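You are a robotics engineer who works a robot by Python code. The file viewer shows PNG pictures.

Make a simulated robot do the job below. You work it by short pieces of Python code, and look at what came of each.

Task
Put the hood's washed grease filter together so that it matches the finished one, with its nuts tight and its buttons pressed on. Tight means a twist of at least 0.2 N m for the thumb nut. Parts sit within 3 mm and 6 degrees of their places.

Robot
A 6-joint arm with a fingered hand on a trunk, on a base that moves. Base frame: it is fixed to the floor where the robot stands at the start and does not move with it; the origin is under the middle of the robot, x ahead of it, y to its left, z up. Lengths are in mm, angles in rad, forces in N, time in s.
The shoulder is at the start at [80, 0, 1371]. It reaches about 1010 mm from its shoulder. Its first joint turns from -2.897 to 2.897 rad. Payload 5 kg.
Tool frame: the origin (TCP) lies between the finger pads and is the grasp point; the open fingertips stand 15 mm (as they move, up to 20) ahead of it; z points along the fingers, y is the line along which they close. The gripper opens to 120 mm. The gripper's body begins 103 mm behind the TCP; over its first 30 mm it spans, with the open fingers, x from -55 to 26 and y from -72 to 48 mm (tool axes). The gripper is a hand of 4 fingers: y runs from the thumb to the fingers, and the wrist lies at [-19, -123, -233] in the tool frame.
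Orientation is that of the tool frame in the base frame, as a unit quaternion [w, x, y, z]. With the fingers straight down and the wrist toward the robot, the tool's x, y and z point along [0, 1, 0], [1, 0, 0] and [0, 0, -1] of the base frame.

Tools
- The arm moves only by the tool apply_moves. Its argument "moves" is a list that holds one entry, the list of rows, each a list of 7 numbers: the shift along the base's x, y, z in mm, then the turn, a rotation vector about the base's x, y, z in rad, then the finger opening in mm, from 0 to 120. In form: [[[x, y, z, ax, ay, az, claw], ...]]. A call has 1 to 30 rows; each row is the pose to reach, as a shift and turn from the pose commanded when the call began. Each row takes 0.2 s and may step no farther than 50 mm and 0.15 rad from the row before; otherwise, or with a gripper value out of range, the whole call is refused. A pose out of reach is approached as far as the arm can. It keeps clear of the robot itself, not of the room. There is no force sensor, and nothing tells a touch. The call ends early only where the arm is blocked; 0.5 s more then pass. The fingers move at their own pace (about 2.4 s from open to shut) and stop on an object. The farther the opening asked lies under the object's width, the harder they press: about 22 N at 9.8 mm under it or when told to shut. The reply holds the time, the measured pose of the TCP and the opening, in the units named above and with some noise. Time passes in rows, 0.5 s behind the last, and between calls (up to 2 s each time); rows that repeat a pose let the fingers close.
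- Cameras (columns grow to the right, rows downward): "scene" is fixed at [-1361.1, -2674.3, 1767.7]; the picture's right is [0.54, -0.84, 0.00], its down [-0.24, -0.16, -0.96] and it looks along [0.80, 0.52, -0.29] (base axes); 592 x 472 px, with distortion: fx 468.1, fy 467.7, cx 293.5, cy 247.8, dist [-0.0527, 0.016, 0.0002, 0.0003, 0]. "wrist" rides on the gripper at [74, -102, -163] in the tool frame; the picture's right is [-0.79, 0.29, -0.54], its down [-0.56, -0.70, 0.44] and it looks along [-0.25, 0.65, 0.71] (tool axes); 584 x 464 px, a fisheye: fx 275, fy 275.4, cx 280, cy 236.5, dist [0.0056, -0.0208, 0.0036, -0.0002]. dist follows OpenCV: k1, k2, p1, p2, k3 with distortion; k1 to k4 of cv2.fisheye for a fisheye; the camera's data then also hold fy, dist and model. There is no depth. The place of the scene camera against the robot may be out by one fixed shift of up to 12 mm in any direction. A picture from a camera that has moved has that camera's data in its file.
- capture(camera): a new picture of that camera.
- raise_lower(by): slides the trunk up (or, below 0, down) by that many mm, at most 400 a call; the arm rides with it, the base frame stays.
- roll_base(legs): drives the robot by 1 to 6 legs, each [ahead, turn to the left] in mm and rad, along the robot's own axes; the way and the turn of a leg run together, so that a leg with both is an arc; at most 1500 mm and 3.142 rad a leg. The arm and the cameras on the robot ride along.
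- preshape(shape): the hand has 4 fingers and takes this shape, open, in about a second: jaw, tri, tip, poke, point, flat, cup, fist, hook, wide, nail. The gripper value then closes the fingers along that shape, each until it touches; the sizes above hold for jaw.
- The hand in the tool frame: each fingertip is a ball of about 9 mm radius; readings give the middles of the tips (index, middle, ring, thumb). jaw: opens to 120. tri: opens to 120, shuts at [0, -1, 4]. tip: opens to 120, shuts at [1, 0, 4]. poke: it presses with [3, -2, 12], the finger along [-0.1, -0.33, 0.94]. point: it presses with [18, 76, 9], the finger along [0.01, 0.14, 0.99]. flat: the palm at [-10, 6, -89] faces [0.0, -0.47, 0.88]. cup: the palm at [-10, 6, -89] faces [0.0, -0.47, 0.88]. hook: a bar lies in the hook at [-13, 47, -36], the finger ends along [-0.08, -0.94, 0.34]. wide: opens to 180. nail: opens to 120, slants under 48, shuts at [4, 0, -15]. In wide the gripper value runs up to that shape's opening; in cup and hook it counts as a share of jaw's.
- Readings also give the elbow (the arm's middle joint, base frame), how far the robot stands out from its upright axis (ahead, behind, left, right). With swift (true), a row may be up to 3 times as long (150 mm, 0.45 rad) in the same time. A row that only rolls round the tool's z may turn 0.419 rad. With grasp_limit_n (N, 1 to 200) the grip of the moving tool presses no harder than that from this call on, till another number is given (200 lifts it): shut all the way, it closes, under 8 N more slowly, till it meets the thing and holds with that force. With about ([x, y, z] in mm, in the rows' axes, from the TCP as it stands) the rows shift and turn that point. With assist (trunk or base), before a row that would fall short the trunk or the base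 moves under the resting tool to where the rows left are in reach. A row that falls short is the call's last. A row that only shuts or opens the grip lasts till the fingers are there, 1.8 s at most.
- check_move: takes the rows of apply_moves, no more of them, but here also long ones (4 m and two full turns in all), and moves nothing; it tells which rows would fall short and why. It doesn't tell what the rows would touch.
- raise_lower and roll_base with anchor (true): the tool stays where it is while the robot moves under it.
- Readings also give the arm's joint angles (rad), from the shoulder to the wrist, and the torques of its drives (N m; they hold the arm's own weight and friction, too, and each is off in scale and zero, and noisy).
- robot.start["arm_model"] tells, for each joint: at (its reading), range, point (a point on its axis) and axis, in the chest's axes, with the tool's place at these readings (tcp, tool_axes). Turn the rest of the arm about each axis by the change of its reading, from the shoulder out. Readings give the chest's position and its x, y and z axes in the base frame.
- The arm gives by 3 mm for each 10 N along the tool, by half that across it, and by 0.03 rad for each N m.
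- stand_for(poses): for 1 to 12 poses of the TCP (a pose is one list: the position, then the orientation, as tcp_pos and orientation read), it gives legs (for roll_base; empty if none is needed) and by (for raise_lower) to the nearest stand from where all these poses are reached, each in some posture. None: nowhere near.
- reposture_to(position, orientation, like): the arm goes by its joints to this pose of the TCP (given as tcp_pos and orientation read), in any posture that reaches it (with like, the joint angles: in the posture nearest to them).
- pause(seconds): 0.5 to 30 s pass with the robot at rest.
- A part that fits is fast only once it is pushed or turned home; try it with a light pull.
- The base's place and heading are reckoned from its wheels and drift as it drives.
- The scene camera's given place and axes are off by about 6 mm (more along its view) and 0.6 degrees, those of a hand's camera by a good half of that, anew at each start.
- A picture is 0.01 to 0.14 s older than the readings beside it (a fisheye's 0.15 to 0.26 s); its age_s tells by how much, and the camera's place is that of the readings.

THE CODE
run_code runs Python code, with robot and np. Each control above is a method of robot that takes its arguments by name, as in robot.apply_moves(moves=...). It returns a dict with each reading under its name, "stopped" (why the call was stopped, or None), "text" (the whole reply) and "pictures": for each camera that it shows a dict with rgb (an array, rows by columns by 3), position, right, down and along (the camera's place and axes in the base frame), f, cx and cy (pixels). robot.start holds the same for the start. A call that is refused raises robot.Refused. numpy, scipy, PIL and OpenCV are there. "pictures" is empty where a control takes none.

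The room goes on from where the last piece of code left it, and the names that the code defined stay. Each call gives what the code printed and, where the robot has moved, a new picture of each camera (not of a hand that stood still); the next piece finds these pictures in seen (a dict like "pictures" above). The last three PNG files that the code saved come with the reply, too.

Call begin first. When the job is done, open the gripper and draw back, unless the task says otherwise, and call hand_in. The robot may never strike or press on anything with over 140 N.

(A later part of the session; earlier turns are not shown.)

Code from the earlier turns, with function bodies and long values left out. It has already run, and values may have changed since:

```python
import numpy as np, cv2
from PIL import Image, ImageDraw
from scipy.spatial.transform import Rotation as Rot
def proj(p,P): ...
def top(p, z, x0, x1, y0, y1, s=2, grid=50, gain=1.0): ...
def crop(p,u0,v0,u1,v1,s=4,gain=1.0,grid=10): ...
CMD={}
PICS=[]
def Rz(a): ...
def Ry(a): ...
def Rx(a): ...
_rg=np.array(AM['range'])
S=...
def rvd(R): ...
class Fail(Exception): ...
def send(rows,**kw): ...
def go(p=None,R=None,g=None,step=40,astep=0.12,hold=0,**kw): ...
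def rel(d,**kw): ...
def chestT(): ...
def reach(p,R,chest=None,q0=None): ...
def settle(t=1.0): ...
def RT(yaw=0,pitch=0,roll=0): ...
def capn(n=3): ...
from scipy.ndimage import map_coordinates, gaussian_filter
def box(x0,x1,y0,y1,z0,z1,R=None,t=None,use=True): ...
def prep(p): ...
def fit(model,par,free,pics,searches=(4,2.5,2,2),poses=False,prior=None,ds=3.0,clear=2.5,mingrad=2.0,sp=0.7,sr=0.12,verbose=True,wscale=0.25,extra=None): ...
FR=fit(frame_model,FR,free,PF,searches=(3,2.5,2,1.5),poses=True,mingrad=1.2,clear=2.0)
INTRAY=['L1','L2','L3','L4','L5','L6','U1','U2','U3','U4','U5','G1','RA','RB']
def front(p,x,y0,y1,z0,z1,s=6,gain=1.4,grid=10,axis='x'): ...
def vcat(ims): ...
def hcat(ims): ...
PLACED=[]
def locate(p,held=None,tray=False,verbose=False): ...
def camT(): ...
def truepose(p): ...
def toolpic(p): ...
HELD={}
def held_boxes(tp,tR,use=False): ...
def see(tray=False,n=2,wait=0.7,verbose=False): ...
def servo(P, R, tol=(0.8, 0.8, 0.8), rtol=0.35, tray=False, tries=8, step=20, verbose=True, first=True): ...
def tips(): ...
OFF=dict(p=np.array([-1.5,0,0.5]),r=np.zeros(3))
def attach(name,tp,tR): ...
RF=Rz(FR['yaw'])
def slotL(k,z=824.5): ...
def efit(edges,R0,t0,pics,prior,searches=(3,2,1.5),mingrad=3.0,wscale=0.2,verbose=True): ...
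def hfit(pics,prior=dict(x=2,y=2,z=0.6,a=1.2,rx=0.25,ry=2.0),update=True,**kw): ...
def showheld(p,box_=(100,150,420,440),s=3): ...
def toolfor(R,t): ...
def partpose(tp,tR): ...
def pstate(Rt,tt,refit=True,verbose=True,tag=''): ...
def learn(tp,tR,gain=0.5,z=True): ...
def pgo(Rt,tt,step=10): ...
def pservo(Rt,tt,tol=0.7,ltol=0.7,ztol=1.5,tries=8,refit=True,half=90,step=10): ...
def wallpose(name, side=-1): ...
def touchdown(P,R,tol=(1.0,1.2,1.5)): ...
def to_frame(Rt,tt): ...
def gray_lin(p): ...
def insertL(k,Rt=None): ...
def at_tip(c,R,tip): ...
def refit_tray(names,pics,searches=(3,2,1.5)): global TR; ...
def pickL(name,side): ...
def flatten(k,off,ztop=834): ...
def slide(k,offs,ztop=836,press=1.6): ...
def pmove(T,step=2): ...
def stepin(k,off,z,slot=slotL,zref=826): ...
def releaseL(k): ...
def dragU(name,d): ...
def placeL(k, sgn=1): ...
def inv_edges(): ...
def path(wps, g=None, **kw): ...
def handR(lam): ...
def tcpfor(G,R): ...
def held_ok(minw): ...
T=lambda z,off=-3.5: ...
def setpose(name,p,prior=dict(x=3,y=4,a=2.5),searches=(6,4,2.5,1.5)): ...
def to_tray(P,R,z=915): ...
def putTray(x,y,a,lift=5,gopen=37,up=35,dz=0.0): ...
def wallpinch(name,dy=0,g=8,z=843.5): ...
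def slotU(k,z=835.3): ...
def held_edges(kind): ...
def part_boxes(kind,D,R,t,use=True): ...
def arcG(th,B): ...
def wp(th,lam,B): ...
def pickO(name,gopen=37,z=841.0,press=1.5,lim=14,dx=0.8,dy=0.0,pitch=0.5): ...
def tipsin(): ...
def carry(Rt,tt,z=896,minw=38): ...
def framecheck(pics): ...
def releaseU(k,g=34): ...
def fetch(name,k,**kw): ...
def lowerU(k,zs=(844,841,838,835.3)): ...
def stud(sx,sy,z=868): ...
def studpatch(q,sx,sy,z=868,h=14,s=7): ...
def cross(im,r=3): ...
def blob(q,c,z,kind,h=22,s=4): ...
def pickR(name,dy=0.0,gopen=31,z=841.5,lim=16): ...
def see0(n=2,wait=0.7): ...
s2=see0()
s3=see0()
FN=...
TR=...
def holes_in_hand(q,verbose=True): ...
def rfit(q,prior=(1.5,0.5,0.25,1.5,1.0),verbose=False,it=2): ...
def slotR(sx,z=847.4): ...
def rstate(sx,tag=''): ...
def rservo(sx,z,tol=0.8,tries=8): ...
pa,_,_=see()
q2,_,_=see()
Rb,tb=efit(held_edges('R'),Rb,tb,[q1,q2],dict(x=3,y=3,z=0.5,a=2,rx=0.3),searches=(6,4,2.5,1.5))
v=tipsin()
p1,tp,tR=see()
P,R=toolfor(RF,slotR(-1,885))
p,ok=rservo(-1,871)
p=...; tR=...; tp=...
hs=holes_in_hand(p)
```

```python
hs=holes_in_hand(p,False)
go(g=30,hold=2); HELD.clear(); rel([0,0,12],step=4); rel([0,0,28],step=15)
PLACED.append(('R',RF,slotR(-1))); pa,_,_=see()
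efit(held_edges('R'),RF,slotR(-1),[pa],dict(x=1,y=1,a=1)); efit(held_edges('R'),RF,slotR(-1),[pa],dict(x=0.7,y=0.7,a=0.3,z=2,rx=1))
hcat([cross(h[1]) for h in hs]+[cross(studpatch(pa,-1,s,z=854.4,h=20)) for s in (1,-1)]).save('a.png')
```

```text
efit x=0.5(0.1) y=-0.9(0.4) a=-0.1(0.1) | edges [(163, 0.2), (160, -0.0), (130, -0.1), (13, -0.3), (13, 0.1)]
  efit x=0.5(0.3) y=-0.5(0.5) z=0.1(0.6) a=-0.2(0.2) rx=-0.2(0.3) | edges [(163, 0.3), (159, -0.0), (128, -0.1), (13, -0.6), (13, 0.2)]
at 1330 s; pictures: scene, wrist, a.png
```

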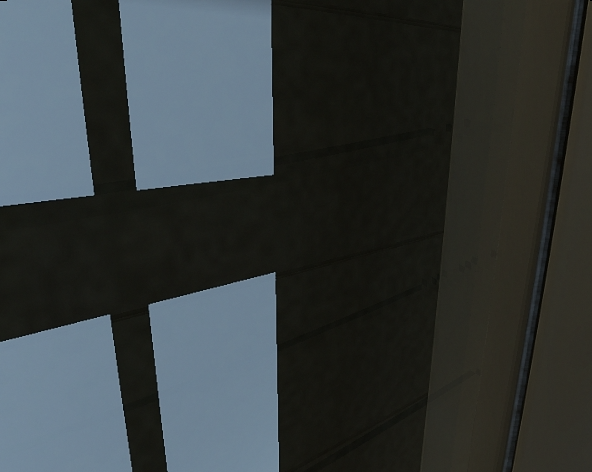

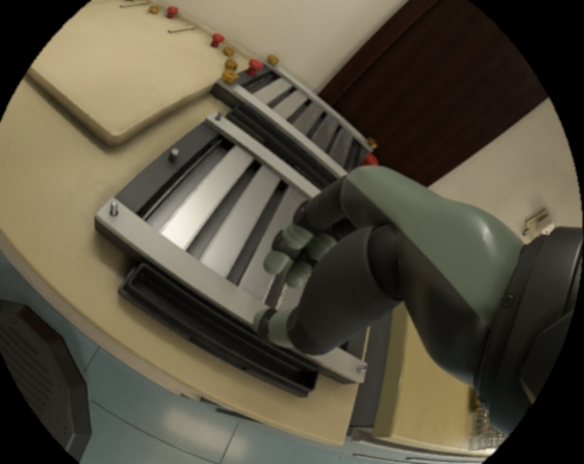

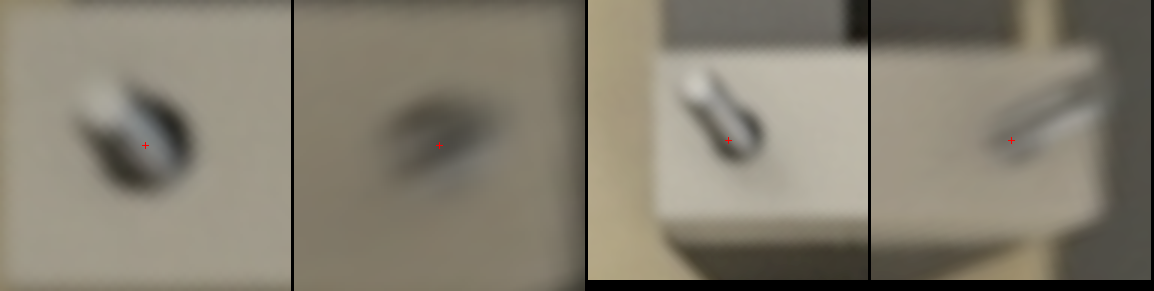

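```python
print(np.round(_rg,2).tolist())
def yawrange(P,q0=None):
    out=[]
    q00=reach(P,RT(-45,0),q0=q0)['q']
    for d in (1,-1):
        q=q00; last=None
        for a in range(0,260,10):
            r=reach(P,RT(-45+d*a,0),q0=q); 
            if r['err']>0.5 or r['margin']<0.06 or r['q'][1]<-0.25 or np.abs(r['q']-q).max()>0.7: break
            q=r['q']; last=(-45+d*a,q)
        out.append(last)
    return out
for sx,sy in ((1,1),(1,-1),(-1,1),(-1,-1)): print(sx,sy,yawrange(stud(sx,sy,868)))
go(CMD['p']*[1,1,0]+[0,0,920],step=25); NV=[]
for P,R in (([880,60,915],RT(0,0)),([960,110,915],RT(0,0)),([930,200,875],RT(0,-25)),([1010,270,905],RT(0,0)),([1010,400,905],RT(0,0))):
    go(P,R); q,_,_=see(); NV.append(q); print(q['id'],q['n'],q['dx'].round(1))
hcat([front(NV[2],1020,140,200,820,870,8,1.3),front(NV[2],1072,185,275,820,870,8,1.3)]).save('a.png')
vcat([top(NV[1],841,990,1125,100,300,4,20,1.2),top(NV[4],841,1030,1125,380,580,4,20,1.2)]).save('b.png')
```

```text
[[-2.86, 2.86], [-1.15, 2.16], [0.0, 0.0], [0.03, 2.57], [-2.86, 2.86], [-2.01, 2.01], [-3.0, 3.0]]
1 1 [(125, array([ 0.44,  0.96,  0.  ,  0.33,  0.32, -1.86, -2.61])), (-125, array([ 0.15,  0.54,  0.  ,  1.14, -0.61, -1.94,  1.9 ]))]
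1 -1 [(5, array([ 0.92,  0.81,  0.  ,  0.64,  0.59, -1.13, -1.16])), (-115, array([ 0.59,  0.92,  0.  ,  0.43, -0.67, -1.31,  1.6 ]))]
-1 1 [None, None]
-1 -1 [(65, array([ 1.13,  0.98,  0.  ,  0.29,  0.49, -1.69, -2.29])), (-195, array([ 0.85,  1.02,  0.  ,  0.21, -0.34, -1.78,  2.6 ]))]
502 413 [ 0.  -0.1 -0.3 -0.1  0.   0.1]
503 143 [ 1.4 -0.5  0.4 -0.1  0.   0.1]
504 319 [-0.5  0.4 -0.4 -0.1 -0.   0. ]
505 152 [ 1.   0.3 -0.4  0.  -0.   0.2]
506 48 [ 0.6  0.2 -0.2  0.  -0.   0.1]
at 1342 s; pictures: scene, wrist, a.png, b.png
```

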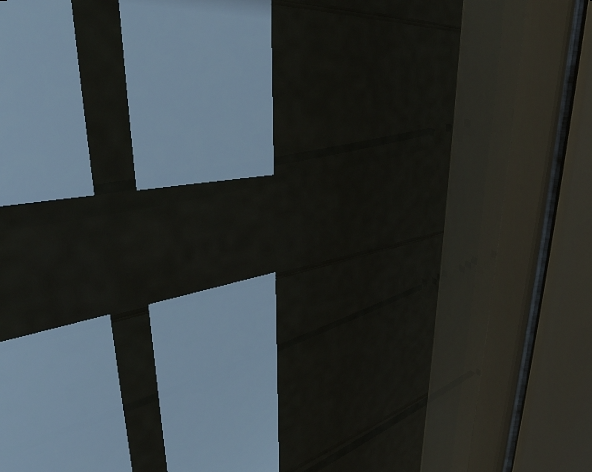

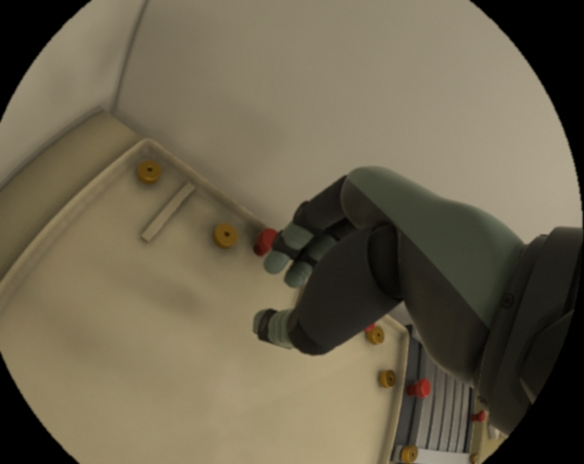

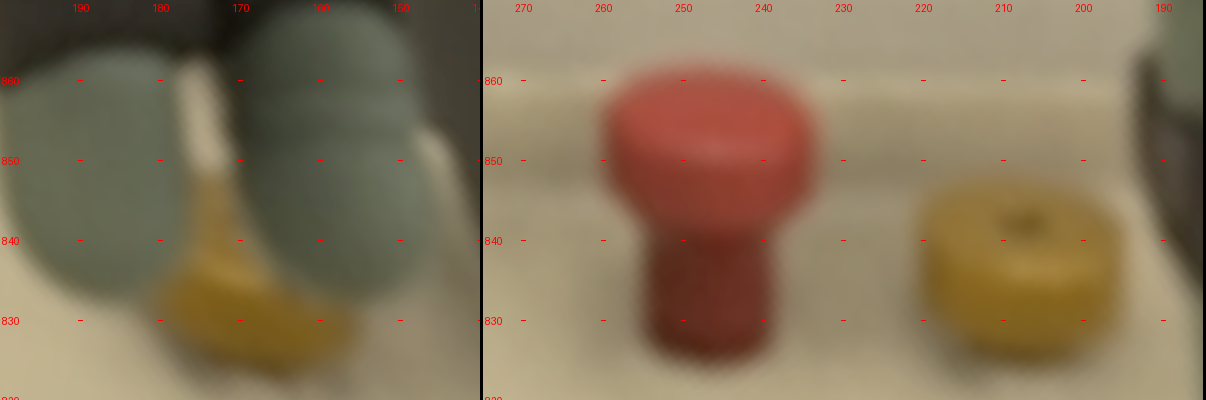

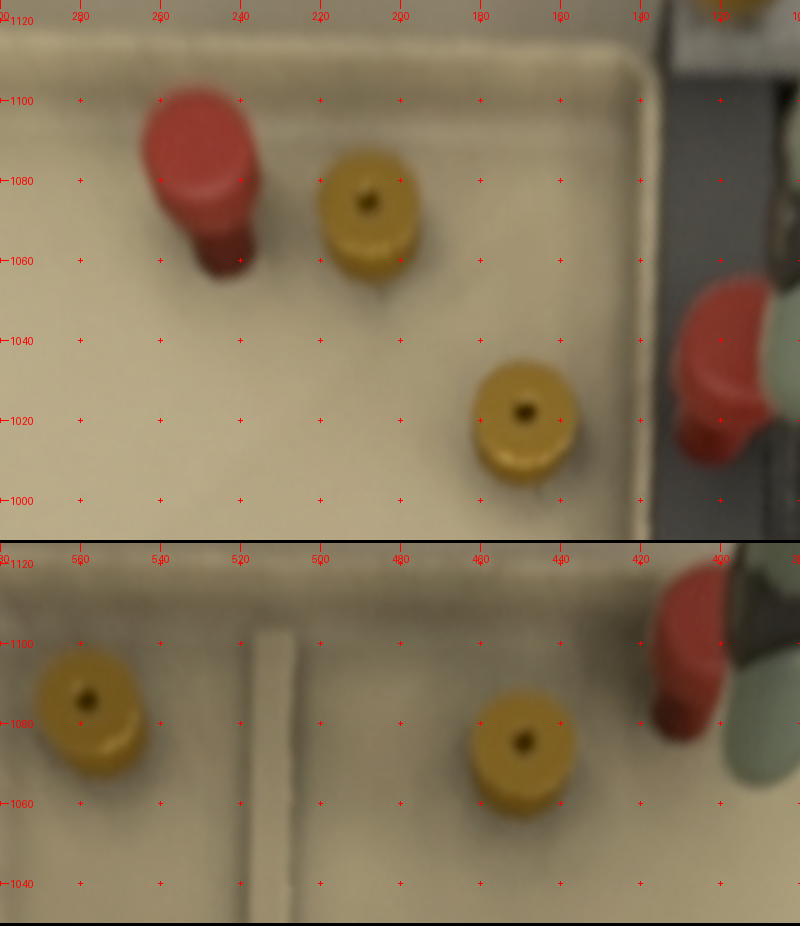

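```python
from scipy.spatial import ConvexHull
def chan(p,kind):
    k='ch'+kind
    if k not in p:
        a=p['rgb'].astype(float); p[k]=gaussian_filter(a[...,0]-1.35*a[...,2] if kind=='N' else a[...,0]-1.15*a[...,1],0.5)
    return p[k]
def cylpts(parts,n=48):
    a=np.arange(n)*2*np.pi/n
    return [np.vstack([np.c_[r*np.cos(a),r*np.sin(a),np.full(n,z)] for z in (z0,z1)]) for r,z0,z1 in parts]
def cylfit(kind,parts,R0,t0,pics,prior,searches=(4,2.5,1.5),verbose=True,thr=25):
    # prior: sd of x,y,z,rx,ry,dr,dtop,dbot
    names=['x','y','z','rx','ry','dr','dtop','dbot']; sg=np.array([prior.get(k,1e-3) for k in names]); x=np.zeros(8)
    def world(x):
        ps=[(parts[0][0]+x[5],parts[0][1]+x[7],parts[0][2]+x[6])]+list(parts[1:]); R=R0@Rx(x[3])@Ry(x[4])
        return [c@R.T+t0+R0@x[:3] for c in cylpts(ps)]
    for se in searches:
        W=world(x); Ms=[]
        for p in pics:
            U=[proj(p,w) for w in W]; Hs=[ConvexHull(u) for u in U]; g=chan(p,kind)
            for j,(u,h) in enumerate(zip(U,Hs)):
                v=h.vertices; I=[];J=[];F=[]
                for a,b in zip(v,np.roll(v,-1)):
                    m=max(1,int(np.linalg.norm(u[a]-u[b])/1.5))
                    for s in (np.arange(m)+0.5)/m: I.append(a);J.append(b);F.append(s)
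                I,J,F=map(np.array,(I,J,F)); uv=u[I]*(1-F[:,None])+u[J]*F[:,None]; t=u[J]-u[I]; t/=np.linalg.norm(t,axis=1)[:,None]; n=np.c_[t[:,1],-t[:,0]]
                ok=np.ones(len(uv),bool)
                for j2,h2 in enumerate(Hs):
                    if j2!=j: ok&=((uv+1.5*n)@h2.equations[:,:2].T+h2.equations[:,2]).max(1)>0.5
                s=np.arange(-se-2,se+2.01,0.25); q=uv[:,None,:]+s[None,:,None]*n[:,None,:]
                pr=gaussian_filter(map_coordinates(g,[q[...,1],q[...,0]],order=1,mode='nearest'),(0,2),mode='nearest')
                gr=(pr[:,:-4]-pr[:,4:])[:,6:-6]; ss=s[8:-8]; k=gr.argmax(1); ar=np.arange(len(k))
                ok&=(k>0)&(k<gr.shape[1]-1)&(gr[ar,k]>4)&(pr[ar,k]>thr); k=np.clip(k,1,gr.shape[1]-2)
                if p.get('occ') is not None: ok&=p['occ'][np.clip(np.round(uv[:,1]).astype(int),0,463),np.clip(np.round(uv[:,0]).astype(int),0,583)]==0
                a,b,c=gr[ar,k-1],gr[ar,k],gr[ar,k+1]; off=ss[k]+0.125*(a-c)/(a-2*b+c-1e-9)
                Ms.append((p,j,I[ok],J[ok],F[ok],(uv+off[:,None]*n)[ok],n[ok]))
        def res(x):
            W=world(x); o=[]
            for p,j,I,J,F,uv,n in Ms:
                u=proj(p,W[j]); o.append(((u[I]*(1-F[:,None])+u[J]*F[:,None]-uv)*n).sum(1))
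            return np.concatenate(o)
        for inner in range(5):
            r=res(x); Jm=np.stack([(res(x+np.eye(8)[k]*0.01)-r)/0.01 for k in range(8)],1); ww=1.0/(1+(r/max(0.4,se/4))**2)
            H=Jm.T@(Jm*ww[:,None])+np.diag(1/sg**2); x=x-np.linalg.solve(H,Jm.T@(r*ww)+x/sg**2)
    r=res(x); sd=np.sqrt(np.diag(np.linalg.inv(H))); cylfit.x=x; cylfit.Ms=Ms; cylfit.n=len(r)
    if verbose: print('  cylfit n',len(r),'mad %.2f'%(1.48*np.median(np.abs(r)) if len(r) else -1),' '.join('%s=%.1f(%.1f)'%(k,v,s) for k,v,s in zip(names,x,sd) if k in prior))
    return R0@Rx(x[3])@Ry(x[4]),t0+R0@x[:3]
def cylshow(p,parts,R,t,h=32,s=5,gain=1.3):
    c=proj(p,t+R@[0,0,parts[0][2]*0.7]); u0,v0=int(np.clip(c[0]-h,0,584-2*h)),int(np.clip(c[1]-h,0,464-2*h)); im=crop(p,u0,v0,u0+2*h,v0+2*h,s,gain,0); d=ImageDraw.Draw(im)
    for w in cylpts(parts)+[cylpts([(2.5,parts[0][2],parts[0][2])],12)[0]]:
        for u,v in proj(p,w@R.T+t): d.point(((u-u0+.5)*s,(v-v0+.5)*s),fill=(0,255,255))
    return im
NUT=[(13.0,3.0,14.0)]; BUT=[(13.0,19.0,29.5),(7.5,0,19.0)]; I3=np.eye(3)
SM={'n4':np.array([1022,169,827.4]),'n3':np.array([1074.5,208,827.4]),'n2':np.array([1075,449,827.4]),'n1':np.array([1085,558,827.4]),'b2':np.array([1072,247,827.4]),'b1':np.array([1090,406,827.4])}
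_,t=cylfit('N',NUT,I3,SM['n3'],[NV[0],NV[1],NV[2],NV[4]],dict(x=2,y=2,dr=1,dtop=2,dbot=2)); print(t)
_,t2=cylfit('N',NUT,I3,SM['n2'],[NV[1],NV[2],NV[3],NV[4]],dict(x=2,y=2,dr=1,dtop=2,dbot=2)); print(t2)
_,t3=cylfit('B',BUT,I3,SM['b2'],[NV[0],NV[1],NV[2]],dict(x=2,y=2,dr=1,dtop=2,dbot=2)); print(t3)
fn=np.array([FN['x'],FN['y'],854.4])+Rz(FN['yaw'])@np.array([-98,146,0])
_,t4=cylfit('N',NUT,I3,fn,[s2,s3,pa,q2,NV[0],NV[4]],dict(x=2,y=2,dr=1,dtop=2,dbot=2)); print(t4)
vcat([hcat([cylshow(q,NUT,I3,t,24) for q in (NV[0],NV[1],NV[2],NV[4])]+[cylshow(NV[2],BUT,I3,t3,24)]),hcat([cylshow(q,NUT,I3,t4,24) for q in (s2,s3,pa,q2,NV[0])])]).save('a.png')
c0,C0=chestT(); print(c0)
def feas(P,ch):
    out=[];q=None;cur=None
    for a in range(-220,181,10):
        r=reach(P,RT(a,0),chest=ch,q0=q if q is not None else [0.6,0.5,0,1.2,0,-1.4,np.clip(-np.radians(a)-0.6,-2.9,2.9)]); ok=r['err']<0.5 and r['margin']>0.08 and r['q'][1]>-0.2 and r['q'][3]>0.35 and r['q'][5]<0
        q=r['q'] if ok else None
        if ok and cur is None: cur=[a,a]
        elif ok: cur[1]=a
        elif cur: out.append(cur); cur=None
    return out+([cur] if cur else [])
```

```text
cylfit n 205 mad 0.30 x=0.3(0.4) y=-0.6(0.2) dr=-0.7(0.2) dtop=-0.3(0.4) dbot=1.4(0.4)
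[1074.783  207.362  827.4  ]
  cylfit n 212 mad 0.30 x=0.3(0.3) y=0.3(0.2) dr=-0.5(0.2) dtop=-0.5(0.4) dbot=1.3(0.5)
[1075.339  449.277  827.4  ]
  cylfit n 236 mad 0.36 x=2.7(0.3) y=-0.4(0.1) dr=-0.2(0.2) dtop=-1.4(0.3) dbot=-0.0(0.5)
[1074.686  246.558  827.4  ]
  cylfit n 268 mad 0.33 x=0.6(0.2) y=0.1(0.1) dr=-0.5(0.2) dtop=1.7(0.4) dbot=2.8(0.4)
[917.351 124.94  854.4  ]
[ 209.055  265.84  1433.4  ]
at 1342 s; pictures: a.png
```

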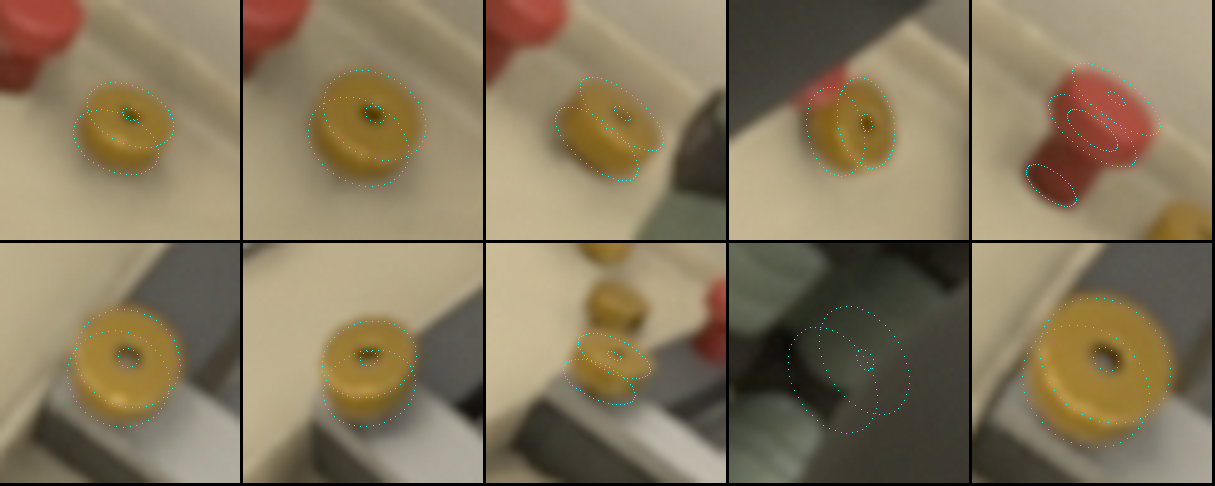

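```python
NUT=[(12.45,4.3,13.6)]; BUT=[(12.8,19.0,28.1),(7.3,0,19.0)]
SM['n3']=t; SM['n2']=t2; SM['b2']=t3
SM['n4']=cylfit('N',NUT,I3,SM['n4'],[NV[0],NV[1],NV[4]],dict(x=2,y=2))[1]; SM['n1']=cylfit('N',NUT,I3,SM['n1'],[NV[3],NV[4]],dict(x=2,y=2))[1]; SM['b1']=cylfit('B',BUT,I3,SM['b1'],[NV[1],NV[2],NV[3]],dict(x=3,y=2))[1]; print(SM)
for d in ([0,0,0],[0,0,-80],[0,0,-160],[0,-250,0],[0,-250,-80],[-60,-330,-60]):
    print(d,[feas(stud(sx,sy,872),(c0+d,C0)) for sx,sy in ((1,1),(1,-1),(-1,1),(-1,-1))])
for n in ('n1','n2','n3','n4'): print(n,reach(SM[n]+[0,0,14],RT(0,0)))
```

```text
cylfit n 162 mad 0.35 x=0.1(0.2) y=-0.7(0.2)
  cylfit n 108 mad 0.20 x=1.0(0.2) y=0.3(0.2)
  cylfit n 232 mad 0.35 x=3.2(0.2) y=-0.7(0.2)
{'n4': array([1022.149,  168.309,  827.4  ]), 'n3': array([1074.783,  207.362,  827.4  ]), 'n2': array([1075.339,  449.277,  827.4  ]), 'n1': array([1085.979,  558.278,  827.4  ]), 'b2': array([1074.686,  246.558,  827.4  ]), 'b1': array([1093.242,  405.314,  827.4  ])}
[0, 0, 0] [[[-120, 100], [120, 120]], [[-110, 10]], [[-100, -80], [0, 40]], [[-190, -190], [-170, 60]]]
[0, 0, -80] [[[-90, 60]], [[-130, 30]], [[-80, -60], [-20, 20]], [[-130, 30]]]
[0, 0, -160] [[[-70, 40]], [[-140, 40]], [[-10, -10]], [[-110, 10]]]
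[0, -250, 0] [[[-80, 110]], [[-170, -170], [-130, 100]], [[-60, -60], [70, 80]], [[-110, -70], [-20, 40]]]
[0, -250, -80] [[[-60, 80]], [[-100, 60]], [[50, 60]], [[-90, 20]]]
[-60, -330, -60] [[[-70, 140]], [[-100, 110]], [[-40, 80]], [[-80, 40]]]
n1 {'q': array([-0.36,  1.  ,  0.  ,  0.21, -0.41, -0.56,  0.66]), 'err': 53.6, 'margin': 0.17, 'elbow': array([ 626.,  401., 1245.]), 'wrist': array([ 908.,  514., 1088.])}
n2 {'q': array([-0.22,  0.98,  0.  ,  0.21, -0.27, -0.55,  0.43]), 'err': 18.6, 'margin': 0.17, 'elbow': array([ 639.,  353., 1240.]), 'wrist': array([ 932.,  424., 1079.])}
n3 {'q': array([ 0.13,  0.98,  0.  ,  0.21,  0.13, -0.54, -0.21]), 'err': 6.2, 'margin': 0.17, 'elbow': array([ 646.,  225., 1239.]), 'wrist': array([ 945.,  189., 1076.])}
n4 {'q': array([ 0.21,  0.68,  0.  ,  0.81,  0.15, -0.86, -0.25]), 'err': 0.0, 'margin': 0.77, 'elbow': array([ 570.,  213., 1141.]), 'wrist': array([ 899.,  149., 1074.])}
at 1342 s; pictures: none, as the robot has not moved
```

```python
def seeN(): 
    p=see0(); tp,tR=truepose(p); return p,tp,tR
def pickS(name,yaw=0,pitch=0.5,g=33,zc=9.8,lim=10,cy=2.0,zhi=905):
    kind='N' if name[0]=='n' else 'B'; parts=NUT if kind=='N' else BUT; R=RT(yaw,pitch); go(g=g,hold=1)
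    def tgt(): return SM[name]+[0,0,zc]-R@np.array([0,cy,4.2])
    P=tgt(); go(CMD['p']*[1,1,0]+[0,0,max(zhi,CMD['p'][2])],step=25); go([P[0],P[1],zhi],R)
    o=np.array([-1.8,0.7,0.7])
    for dz,step in ((24,20),(9,8)):
        for k in range(3):
            go(tgt()+[0,0,dz]-o,R,step=step); p,tp,tR=seeN(); SM[name]=cylfit(kind,parts,I3,SM[name],[p],dict(x=2.5,y=2.5),verbose=False)[1]
            o=o+0.7*(tp-CMD['p']-o); e=tp-tgt()-[0,0,dz]; print('  approach',e.round(1),'n',cylfit.n,SM[name].round(1))
            if np.abs(e[:2]).max()<(2.5 if dz>10 else 1.2): break
    t2=S['joint torques']; go(CMD['p']+[0,0,tgt()[2]-tp[2]],step=3); go(g=0,hold=3,grasp_limit_n=lim); p,tp,tR=seeN()
    print('  closed',(tp-tgt()).round(1),(tp-CMD['p']).round(1),S['finger_gap'],tips(),np.subtract(S['joint torques'],t2).round(1))
    SH.clear(); SH.update(kind=kind,parts=parts,name=name,R=tR.T,t=tR.T@(SM[name]-tp))
    sfit(p,dict(x=2,y=2)); stips(); return p
SH={}
def sfit(p,prior=dict(x=1,y=1),update=True,verbose=True):
    R,t=cylfit(SH['kind'],SH['parts'],SH['R'],SH['t'],[toolpic(p)],prior,verbose=verbose)
    if update: SH['R'],SH['t']=R,t
    return R,t
def stips():
    v=np.array([SH['R'].T@(np.array(t)-SH['t']) for t in tips()]); print('  tips r',np.hypot(v[:,0],v[:,1]).round(1),'z',v[:,2].round(1),'nut in tool',SH['t'].round(1)); return v
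def sshow(p,h=36,s=6): return cylshow(toolpic(p),SH['parts'],SH['R'],SH['t'],h,s)
p=pickS('n4',yaw=10)
rel([0,0,12],step=4); p1,tp,tR=seeN(); sfit(p1,update=False); print(tips())
hcat([sshow(p),sshow(p1)]).save('a.png')
```

```text
approach [ 0.2 -0.7  0.3] n 44 [1021.5  169.   827.4]
  approach [-0.6  1.  -0.8] n 49 [1021.3  168.   827.4]
  closed [-0.6  1.4  0.4] [-2.9  1.1  0.5] 17.3 [[10.8, 16.1, 5.6], [-12.4, 17.4, 4.7], [0.4, -20.9, 3.9]] [ 0.4 -1.7  0.1  0.1 -0.2 -0.2  0. ]
  cylfit n 38 mad 0.47 x=-1.9(0.3) y=0.8(0.2)
  tips r [19.1 20.6 21.6] z [ 8.7  9.5 10.9] nut in tool [-0.5  0.8 14.4]
  cylfit n 37 mad 0.53 x=-0.3(0.3) y=0.2(0.2)
[[10.2, 16.9, 3.5], [-11.2, 16.9, 5.1], [-0.5, -20.1, 3.2]]
at 1353 s; pictures: scene, wrist, a.png
```

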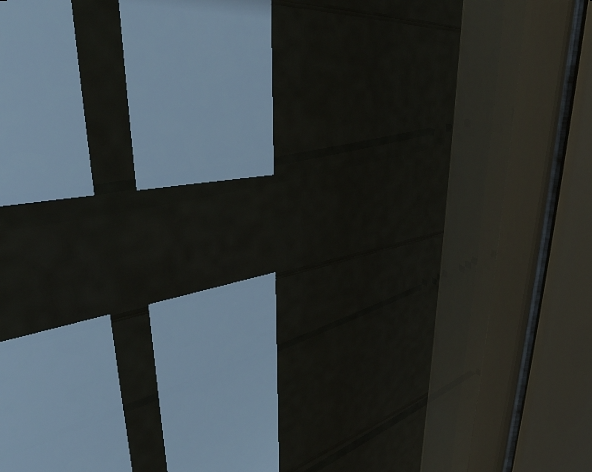

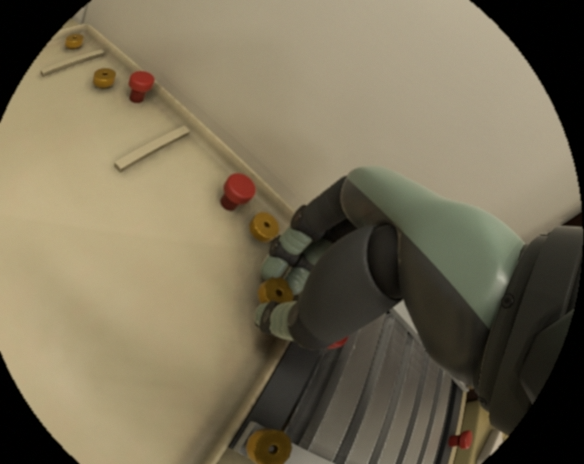

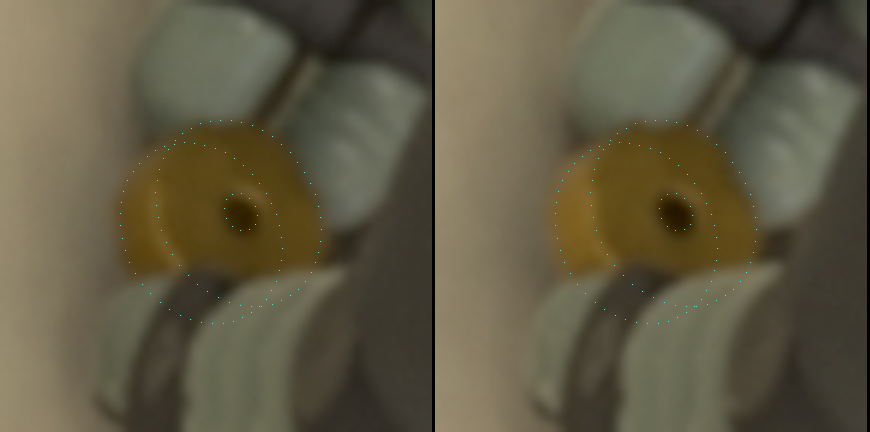

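```python
def stud(sx,sy,z=866.7): return np.array([FR['x'],FR['y'],z])+RF@np.array([98*sx,146.0*sy,0])
def sboxes(tp,tR):
    c=tp+tR@SH['t']; return [box(-14,14,-14,14,0,15 if SH['kind']=='N' else 30,t=c,use=False)]
def seeS(n=2,wait=0.6):
    settle(wait); p=capn(n); prep(p); tp,tR=truepose(p); tp,tR=locate(p,sboxes(tp,tR) if SH else None); p['n']=len(fit.last[3][0]); return p,tp,tR
def sgo(T,yaw,step=6,**kw):
    R=RT(yaw,0.5); P=T-R@SH['t']; return go(P-OFF['p'],Rot.from_rotvec(-OFF['r']).as_matrix()@R,step=step,**kw)
def sstate(T,tag='',refit=True):
    p,tp,tR=seeS()
    if refit: sfit(p,verbose=False)
    c=tp+tR@SH['t']; e=c-T; print('  %s pic %d n %d base z %.1f err'%(tag,p['id'],p['n'],c[2]),e[:2].round(1),'t-c',(tp-CMD['p']).round(1),'inhand',cylfit.x[:2].round(1),'T',[S['joint torques'][i] for i in (1,3,5,6)],'gap',S['finger_gap']); return p,tp,tR,e
def sservo(T,yaw,tol=0.5,tries=8):
    for i in range(tries):
        sgo(T,yaw); p,tp,tR,e=sstate(T); learn(tp,tR)
        if np.linalg.norm(e[:2])<=tol: return p,True
    return p,False
def scarry(T,yaw,via=([860,220],),z=915):
    R=RT(yaw,0.5); P=T-R@SH['t']
    path([(CMD['p']*[1,1,0]+[0,0,z],None,15,0.1)]+[([v[0],v[1],z],None,35,0.1) for v in via]+[([P[0],P[1],z],R,35,0.12),(P-OFF['p'],R,12,0.1)])
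OFF['p']=np.array([-1.8,0.8,0.7])
scarry(stud(1,1,885),0); p0,tp,tR,e=sstate(stud(1,1)); learn(tp,tR)
p,ok=sservo(stud(1,1,871),0)
hcat([crop(q,230,250,330,370,5,1.3,0) for q in (p0,p)]+[cross(studpatch(p0,1,1,z=866.7))]).save('a.png')
```

```text
pic 511 n 364 base z 884.7 err [-1.2 -0.4] t-c [-2.5  0.1  0.4] inhand [-0.5  0.2] T [16.59, 8.39, 0.75, 0.35] gap 17.6
   pic 512 n 338 base z 870.6 err [-0.5 -0.6] t-c [-2.6 -0.1  0.1] inhand [0. 0.] T [15.86, 8.37, 0.67, 0.31] gap 17.6
   pic 513 n 329 base z 870.7 err [-0.2  0.2] t-c [-2.4  0.4  0.1] inhand [-0.1 -0. ] T [16.64, 7.77, 0.67, 0.39] gap 17.6
at 1360 s; pictures: scene, wrist, a.png
```

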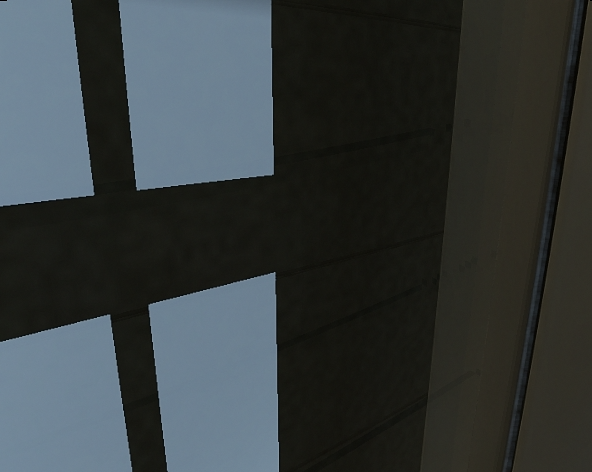

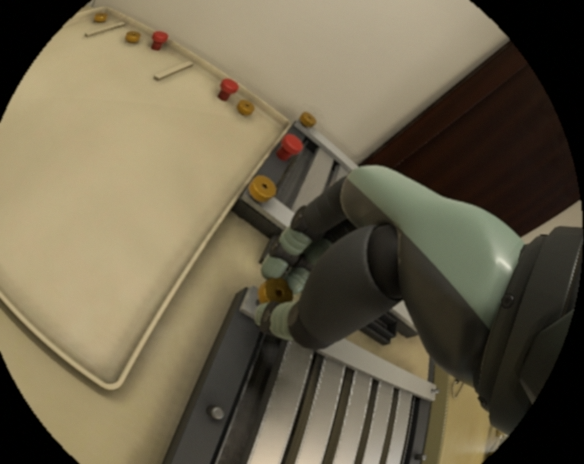

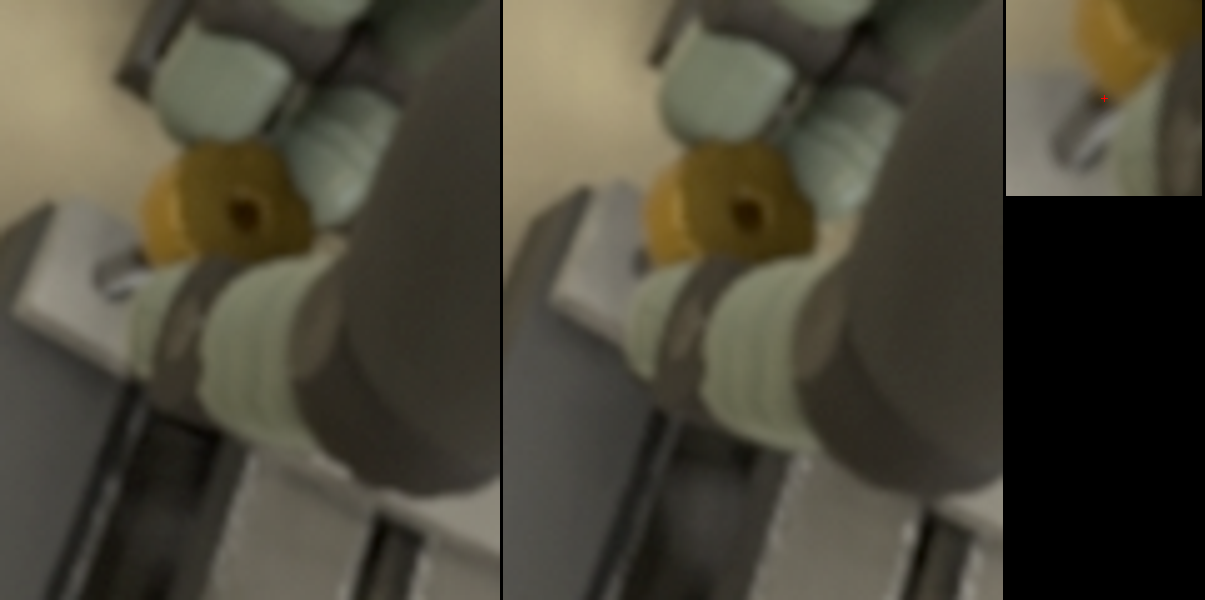

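```python
for i in range(8):
    rel([0,0,-2],step=2); p,tp,tR,e=sstate(stud(1,1))
    if (tp-CMD['p'])[2]>2.2 or np.abs(cylfit.x[:2]).max()>0.8: break
crop(p,230,250,330,370,5,1.3,0).save('a.png')
```

```text
pic 514 n 366 base z 869.0 err [0.2 0.2] t-c [-2.1  0.4  0.3] inhand [0.1 0. ] T [15.78, 8.5, 0.84, 0.5] gap 17.6
   pic 515 n 362 base z 866.8 err [0.3 0.1] t-c [-1.9  0.3  0.1] inhand [ 0. -0.] T [15.47, 7.83, 0.7, 0.49] gap 17.5
   pic 516 n 359 base z 865.0 err [-0.9  0.2] t-c [-2.9  0.6  0.3] inhand [-0.2 -0.2] T [15.36, 8.11, 0.72, 0.3] gap 17.5
   pic 517 n 353 base z 863.4 err [-0.3 -0. ] t-c [-2.3  0.5  0.7] inhand [-0. -0.] T [15.56, 7.87, 0.71, 0.4] gap 17.5
   pic 518 n 341 base z 860.9 err [0.3 0.2] t-c [-2.1  0.4  0.2] inhand [0.3 0.3] T [15.83, 8.52, 0.68, 0.4] gap 19.2
   pic 519 n 334 base z 859.7 err [0.2 0.5] t-c [-2.1  0.7  1. ] inhand [-0.1  0. ] T [15.31, 8.07, 0.6, 0.35] gap 19.1
   pic 520 n 331 base z 859.5 err [0.1 0.4] t-c [-2.5  0.9  2.9] inhand [ 0.3 -0.2] T [14.06, 7.16, 0.53, 0.39] gap 19.7
at 1368 s; pictures: scene, wrist, a.png
```

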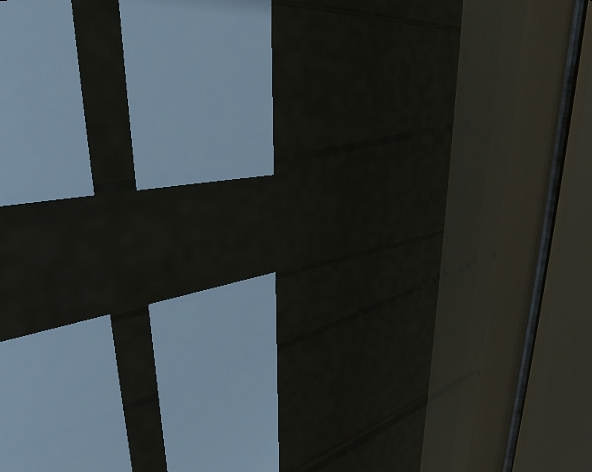

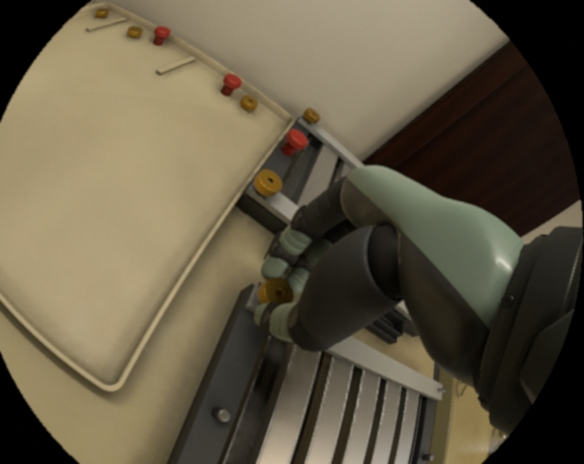

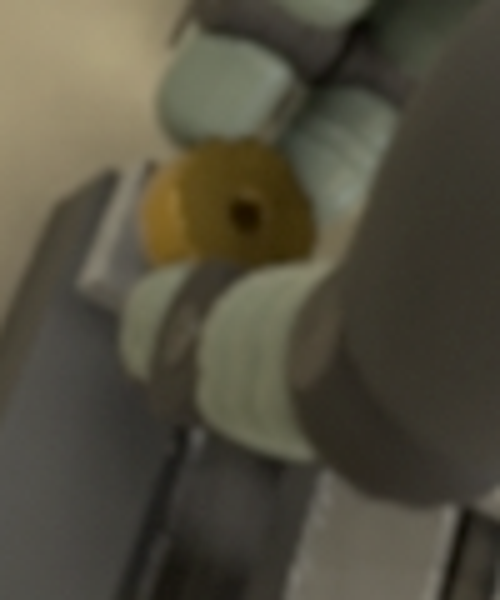

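```python
def yawof(R): 
    v=R[:,1]; return np.degrees(np.arctan2(v[1],v[0]))
YAW=[0.0]
def spin(y1,C,dz=0.0,d=(0,0),g=None,astep=8.0,hold=0,**kw):
    # turn the commanded pose about the vertical through C (commanded frame)
    a=y1-YAW[0]; n=max(1,int(np.ceil(abs(a)/astep))); p0,R0=CMD['p'].copy(),CMD['R'].copy(); C=np.r_[C[:2],0]; g=CMD['g'] if g is None else g
    ps=[(C+Rz(a*i/n)@(p0-C)+np.r_[d[0],d[1],dz]*i/n,Rz(a*i/n)@R0) for i in range(1,n+1)]; ps+=[ps[-1]]*hold
    while ps:
        rows=[np.r_[p-CMD['p'],Rot.from_matrix(R@CMD['R'].T).as_rotvec(),g] for p,R in ps[:30]]; ps=ps[30:]; send(rows,**kw)
    YAW[0]=y1
rel([0,0,0.5]); C=CMD['p']+CMD['R']@SH['t']
for y in (-40,-80,-110):
    spin(y,C); p,tp,tR,e=sstate(stud(1,1),str(y)); print('     rerr',rvd(tR@CMD['R'].T).round(2))
crop(p,230,250,330,370,5,1.3,0).save('a.png')
```

```text
-40 pic 521 n 556 base z 859.4 err [ 0.5 -0.1] t-c [-2.2  0.5  2.3] inhand [ 0.2 -0. ] T [14.22, 6.58, 0.64, 0.47] gap 18.4
     rerr [0.04 0.28 0.19]
  -80 pic 522 n 582 base z 859.1 err [ 0.5 -0.4] t-c [-2.1  0.4  1.9] inhand [ 0.2 -0. ] T [17.73, 6.75, 0.21, 0.35] gap 19.2
     rerr [0.07 0.12 0.03]
  -110 pic 523 n 581 base z 859.1 err [ 0.1 -0.4] t-c [-2.   0.3  1.9] inhand [ 0.2 -0.4] T [20.04, 6.68, 0.07, 0.46] gap 18.9
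     rerr [ 0.19 -0.16  0.28]
at 1374 s; pictures: scene, wrist, a.png
```

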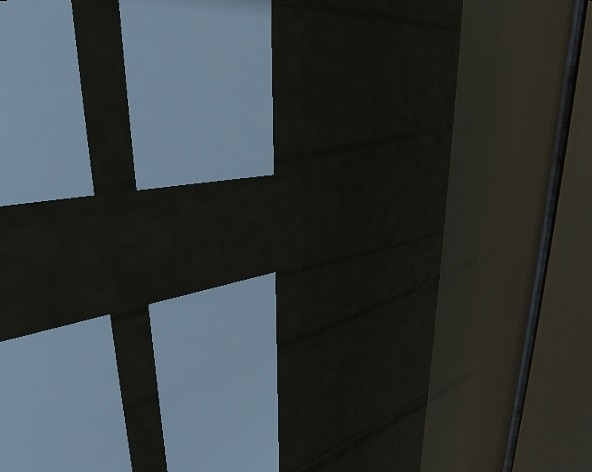

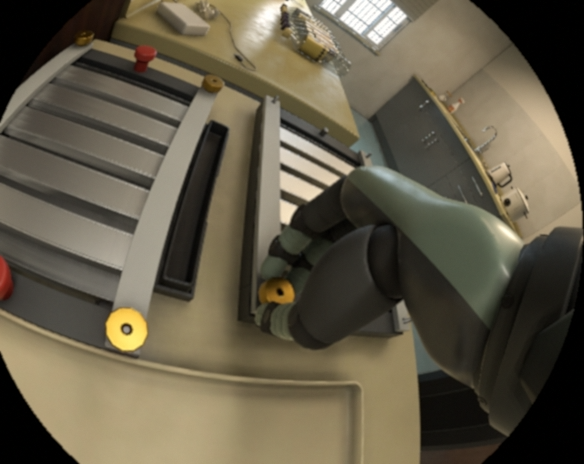

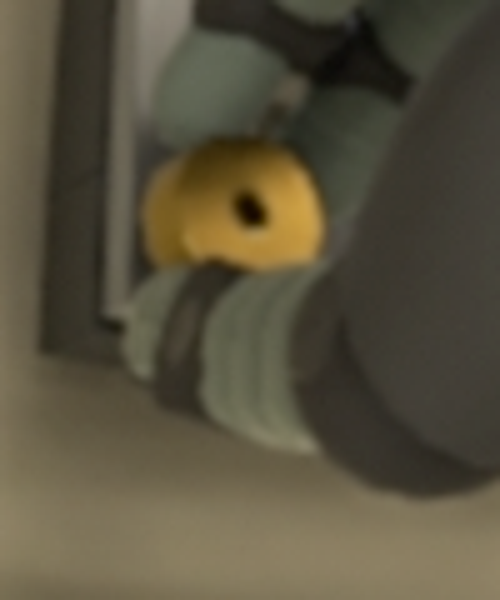

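```python
def nutz(sx,sy,z0,pics=None,verbose=False):
    if pics is None: p,tp,tR=seeS(); pics=[p]
    _,t=cylfit('N',NUT,I3,stud(sx,sy,z0),pics,dict(x=0.15,y=0.15,z=3),verbose=verbose); return t[2],pics[0]
def stroke(sx,sy,ya,yb,zb,lim=12,dz=-0.6,log=True):
    # fingers open at entry; zb = the nut's base height
    Cc=stud(sx,sy,0)-OFF['p']; R=RT(YAW[0],0.0); want=stud(sx,sy,zb+14.8)-R@np.array([0,1.0,0])*[1,1,0]-OFF['p']
    d=want-CMD['p']; go(CMD['p']+d,Rot.from_rotvec(-OFF['r']).as_matrix()@R,step=4)
    spin(ya,Cc); go(g=0,hold=2,grasp_limit_n=lim); spin(yb,Cc,dz=dz)
    p,tp,tR=seeS(n=1,wait=0.5); T=S['joint torques']; gap=S['finger_gap']; rz=rvd(tR@CMD['R'].T)[2]; tc=tp-CMD['p']
    go(g=32,hold=1); z,p2=nutz(sx,sy,zb+dz)
    if log: print('  stroke: base z %.2f'%z,'t-c',tc.round(1),'yawlag %.2f'%rz,'T',T[4:],'gap',gap,'n',cylfit.n)
    return z,p2
go(g=32,hold=1); zb,p=nutz(1,1,859,verbose=True); print(zb)
OFF['p']=np.array([-2.2,0.5,0.3]); OFF['r']=np.array([0.001,0.001,0.002])
for i in range(3): zb,p=stroke(1,1,70,-110,zb)
cylshow(p,NUT,I3,stud(1,1,zb),40,6).save('a.png')
```

```text
cylfit n 54 mad 0.43 x=-0.0(0.1) y=0.1(0.1) z=1.5(0.4)
860.5045300422271
  stroke: base z 860.38 t-c [-2.4 -0.3  1.2] yawlag -0.14 T [-1.57, -0.37, 0.46] gap 17.0 n 44
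  stroke: base z 859.93 t-c [-1.4 -0.7  1.4] yawlag 0.10 T [-0.97, -0.39, 0.38] gap 17.7 n 44
  stroke: base z 859.06 t-c [-1.7 -0.1  0.8] yawlag -0.09 T [-0.52, -0.29, 0.35] gap 18.3 n 47
at 1421 s; pictures: scene, wrist, a.png
```

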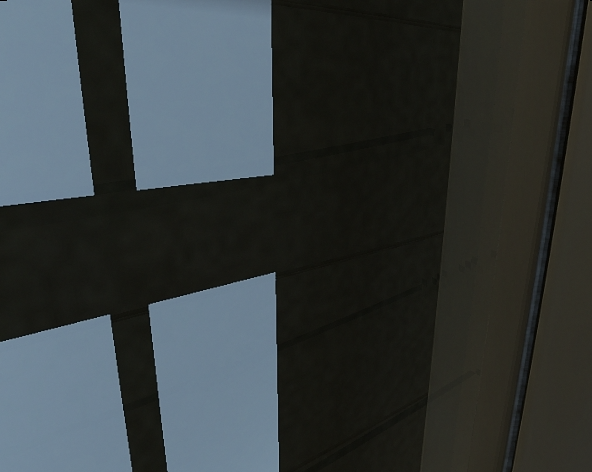

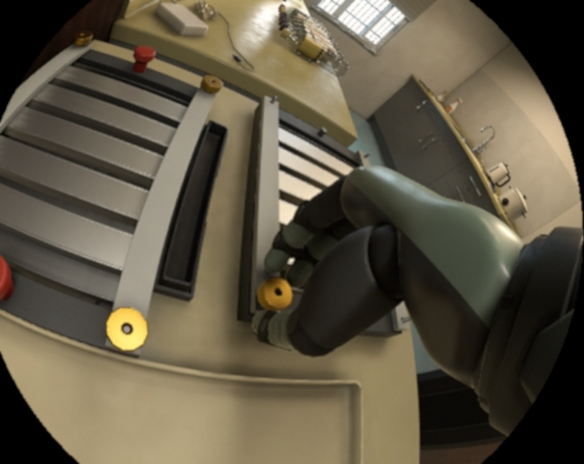

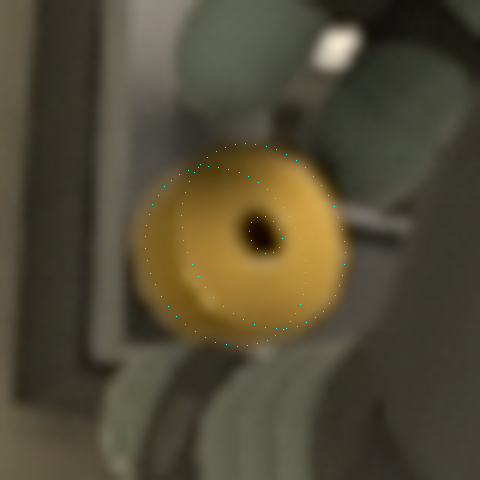

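```python
for i in range(7):
    z0=zb; zb,p=stroke(1,1,70,-110,zb-0.5)
cylshow(p,NUT,I3,stud(1,1,zb),40,6).save('a.png')
```

```text
stroke: base z 858.57 t-c [-2.   0.2  1. ] yawlag 0.12 T [-0.99, -0.26, 0.28] gap 19.5 n 48
  stroke: base z 857.96 t-c [-1.5  0.4  1.1] yawlag -0.04 T [-1.11, -0.37, 0.38] gap 17.9 n 51
  stroke: base z 857.76 t-c [-1.6 -0.5  0.8] yawlag 0.15 T [-1.17, -0.35, 0.33] gap 17.0 n 42
  stroke: base z 857.25 t-c [-1.  -0.   1.3] yawlag -0.07 T [-1.09, -0.37, 0.26] gap 15.5 n 48
  stroke: base z 856.89 t-c [-2.1  0.2  1.9] yawlag 0.09 T [-0.63, -0.13, 0.3] gap 18.4 n 49
  stroke: base z 856.04 t-c [-2.2  0.4  0.8] yawlag 0.13 T [-1.19, 0.03, 0.58] gap 18.5 n 44
  stroke: base z 855.57 t-c [-1.1  0.4  1.3] yawlag -0.12 T [-0.58, -0.52, 0.36] gap 19.3 n 46
at 1524 s; pictures: scene, wrist, a.png
```

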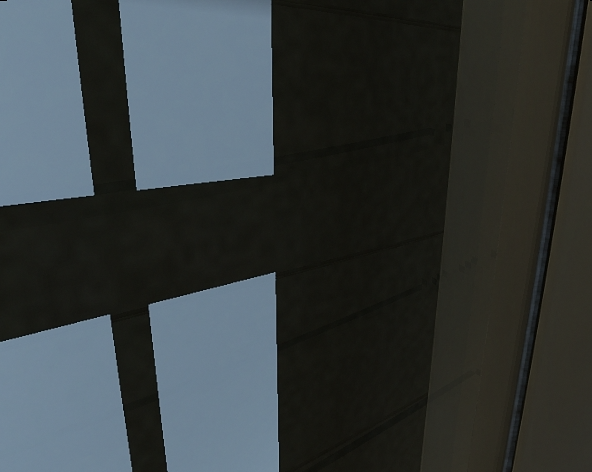

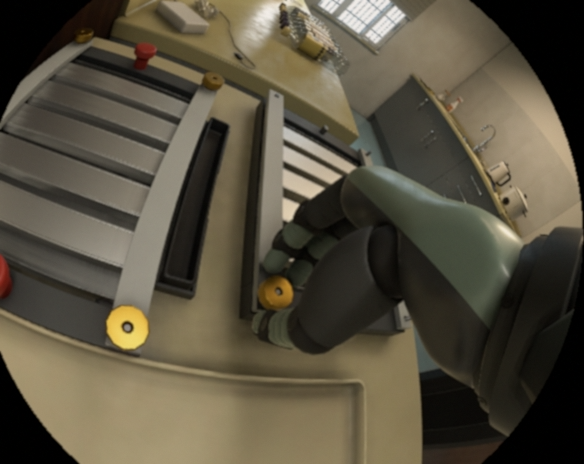

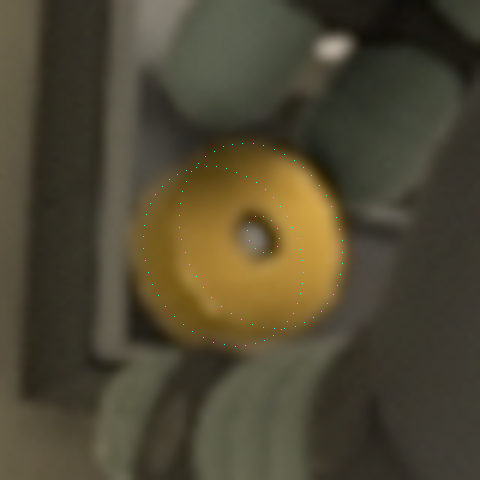

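```python
ids=[q for q in PICS[-22:] if 'dx' in q]
ims=[crop(q,245,75,305,135,4,1.2,0) for q in ids[1::2]]
vcat([hcat(ims[:6]),hcat(ims[6:])]).save('a.png')
for q in ids[-13::2]:
    for rx0 in (0,-1.2,-2.4):
        Rr=RF@Rx(rx0); tr=slotR(1)+[0,0,-103*np.sin(np.radians(rx0))]
        R_,t_=efit(held_edges('R'),Rr,tr,[q],dict(x=0.5,y=0.5,a=0.2,z=2,rx=1.0),verbose=False); print(q['id'],[round((t_+R_@[0,146*s,0])[2],1) for s in (1,-1)],end=' | ')
    print()
```

```text
532 [np.float64(848.7), np.float64(847.5)] | 532 [np.float64(848.7), np.float64(848.0)] | 532 [np.float64(848.8), np.float64(848.3)] | 
534 [np.float64(848.7), np.float64(847.7)] | 534 [np.float64(848.8), np.float64(848.1)] | 534 [np.float64(848.8), np.float64(848.3)] | 
536 [np.float64(848.8), np.float64(847.6)] | 536 [np.float64(848.9), np.float64(848.0)] | 536 [np.float64(848.9), np.float64(848.3)] | 
538 [np.float64(848.7), np.float64(847.7)] | 538 [np.float64(848.7), np.float64(848.1)] | 538 [np.float64(848.7), np.float64(848.3)] | 
540 [np.float64(848.6), np.float64(849.7)] | 540 [np.float64(848.6), np.float64(850.2)] | 540 [np.float64(848.7), np.float64(850.5)] | 
542 [np.float64(847.7), np.float64(853.1)] | 542 [np.float64(847.7), np.float64(853.8)] | 542 [np.float64(847.7), np.float64(854.1)] | 
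544 [np.float64(847.2), np.float64(856.2)] | 544 [np.float64(847.3), np.float64(856.5)] | 544 [np.float64(847.3), np.float64(856.8)] |
at 1524 s; pictures: a.png
```

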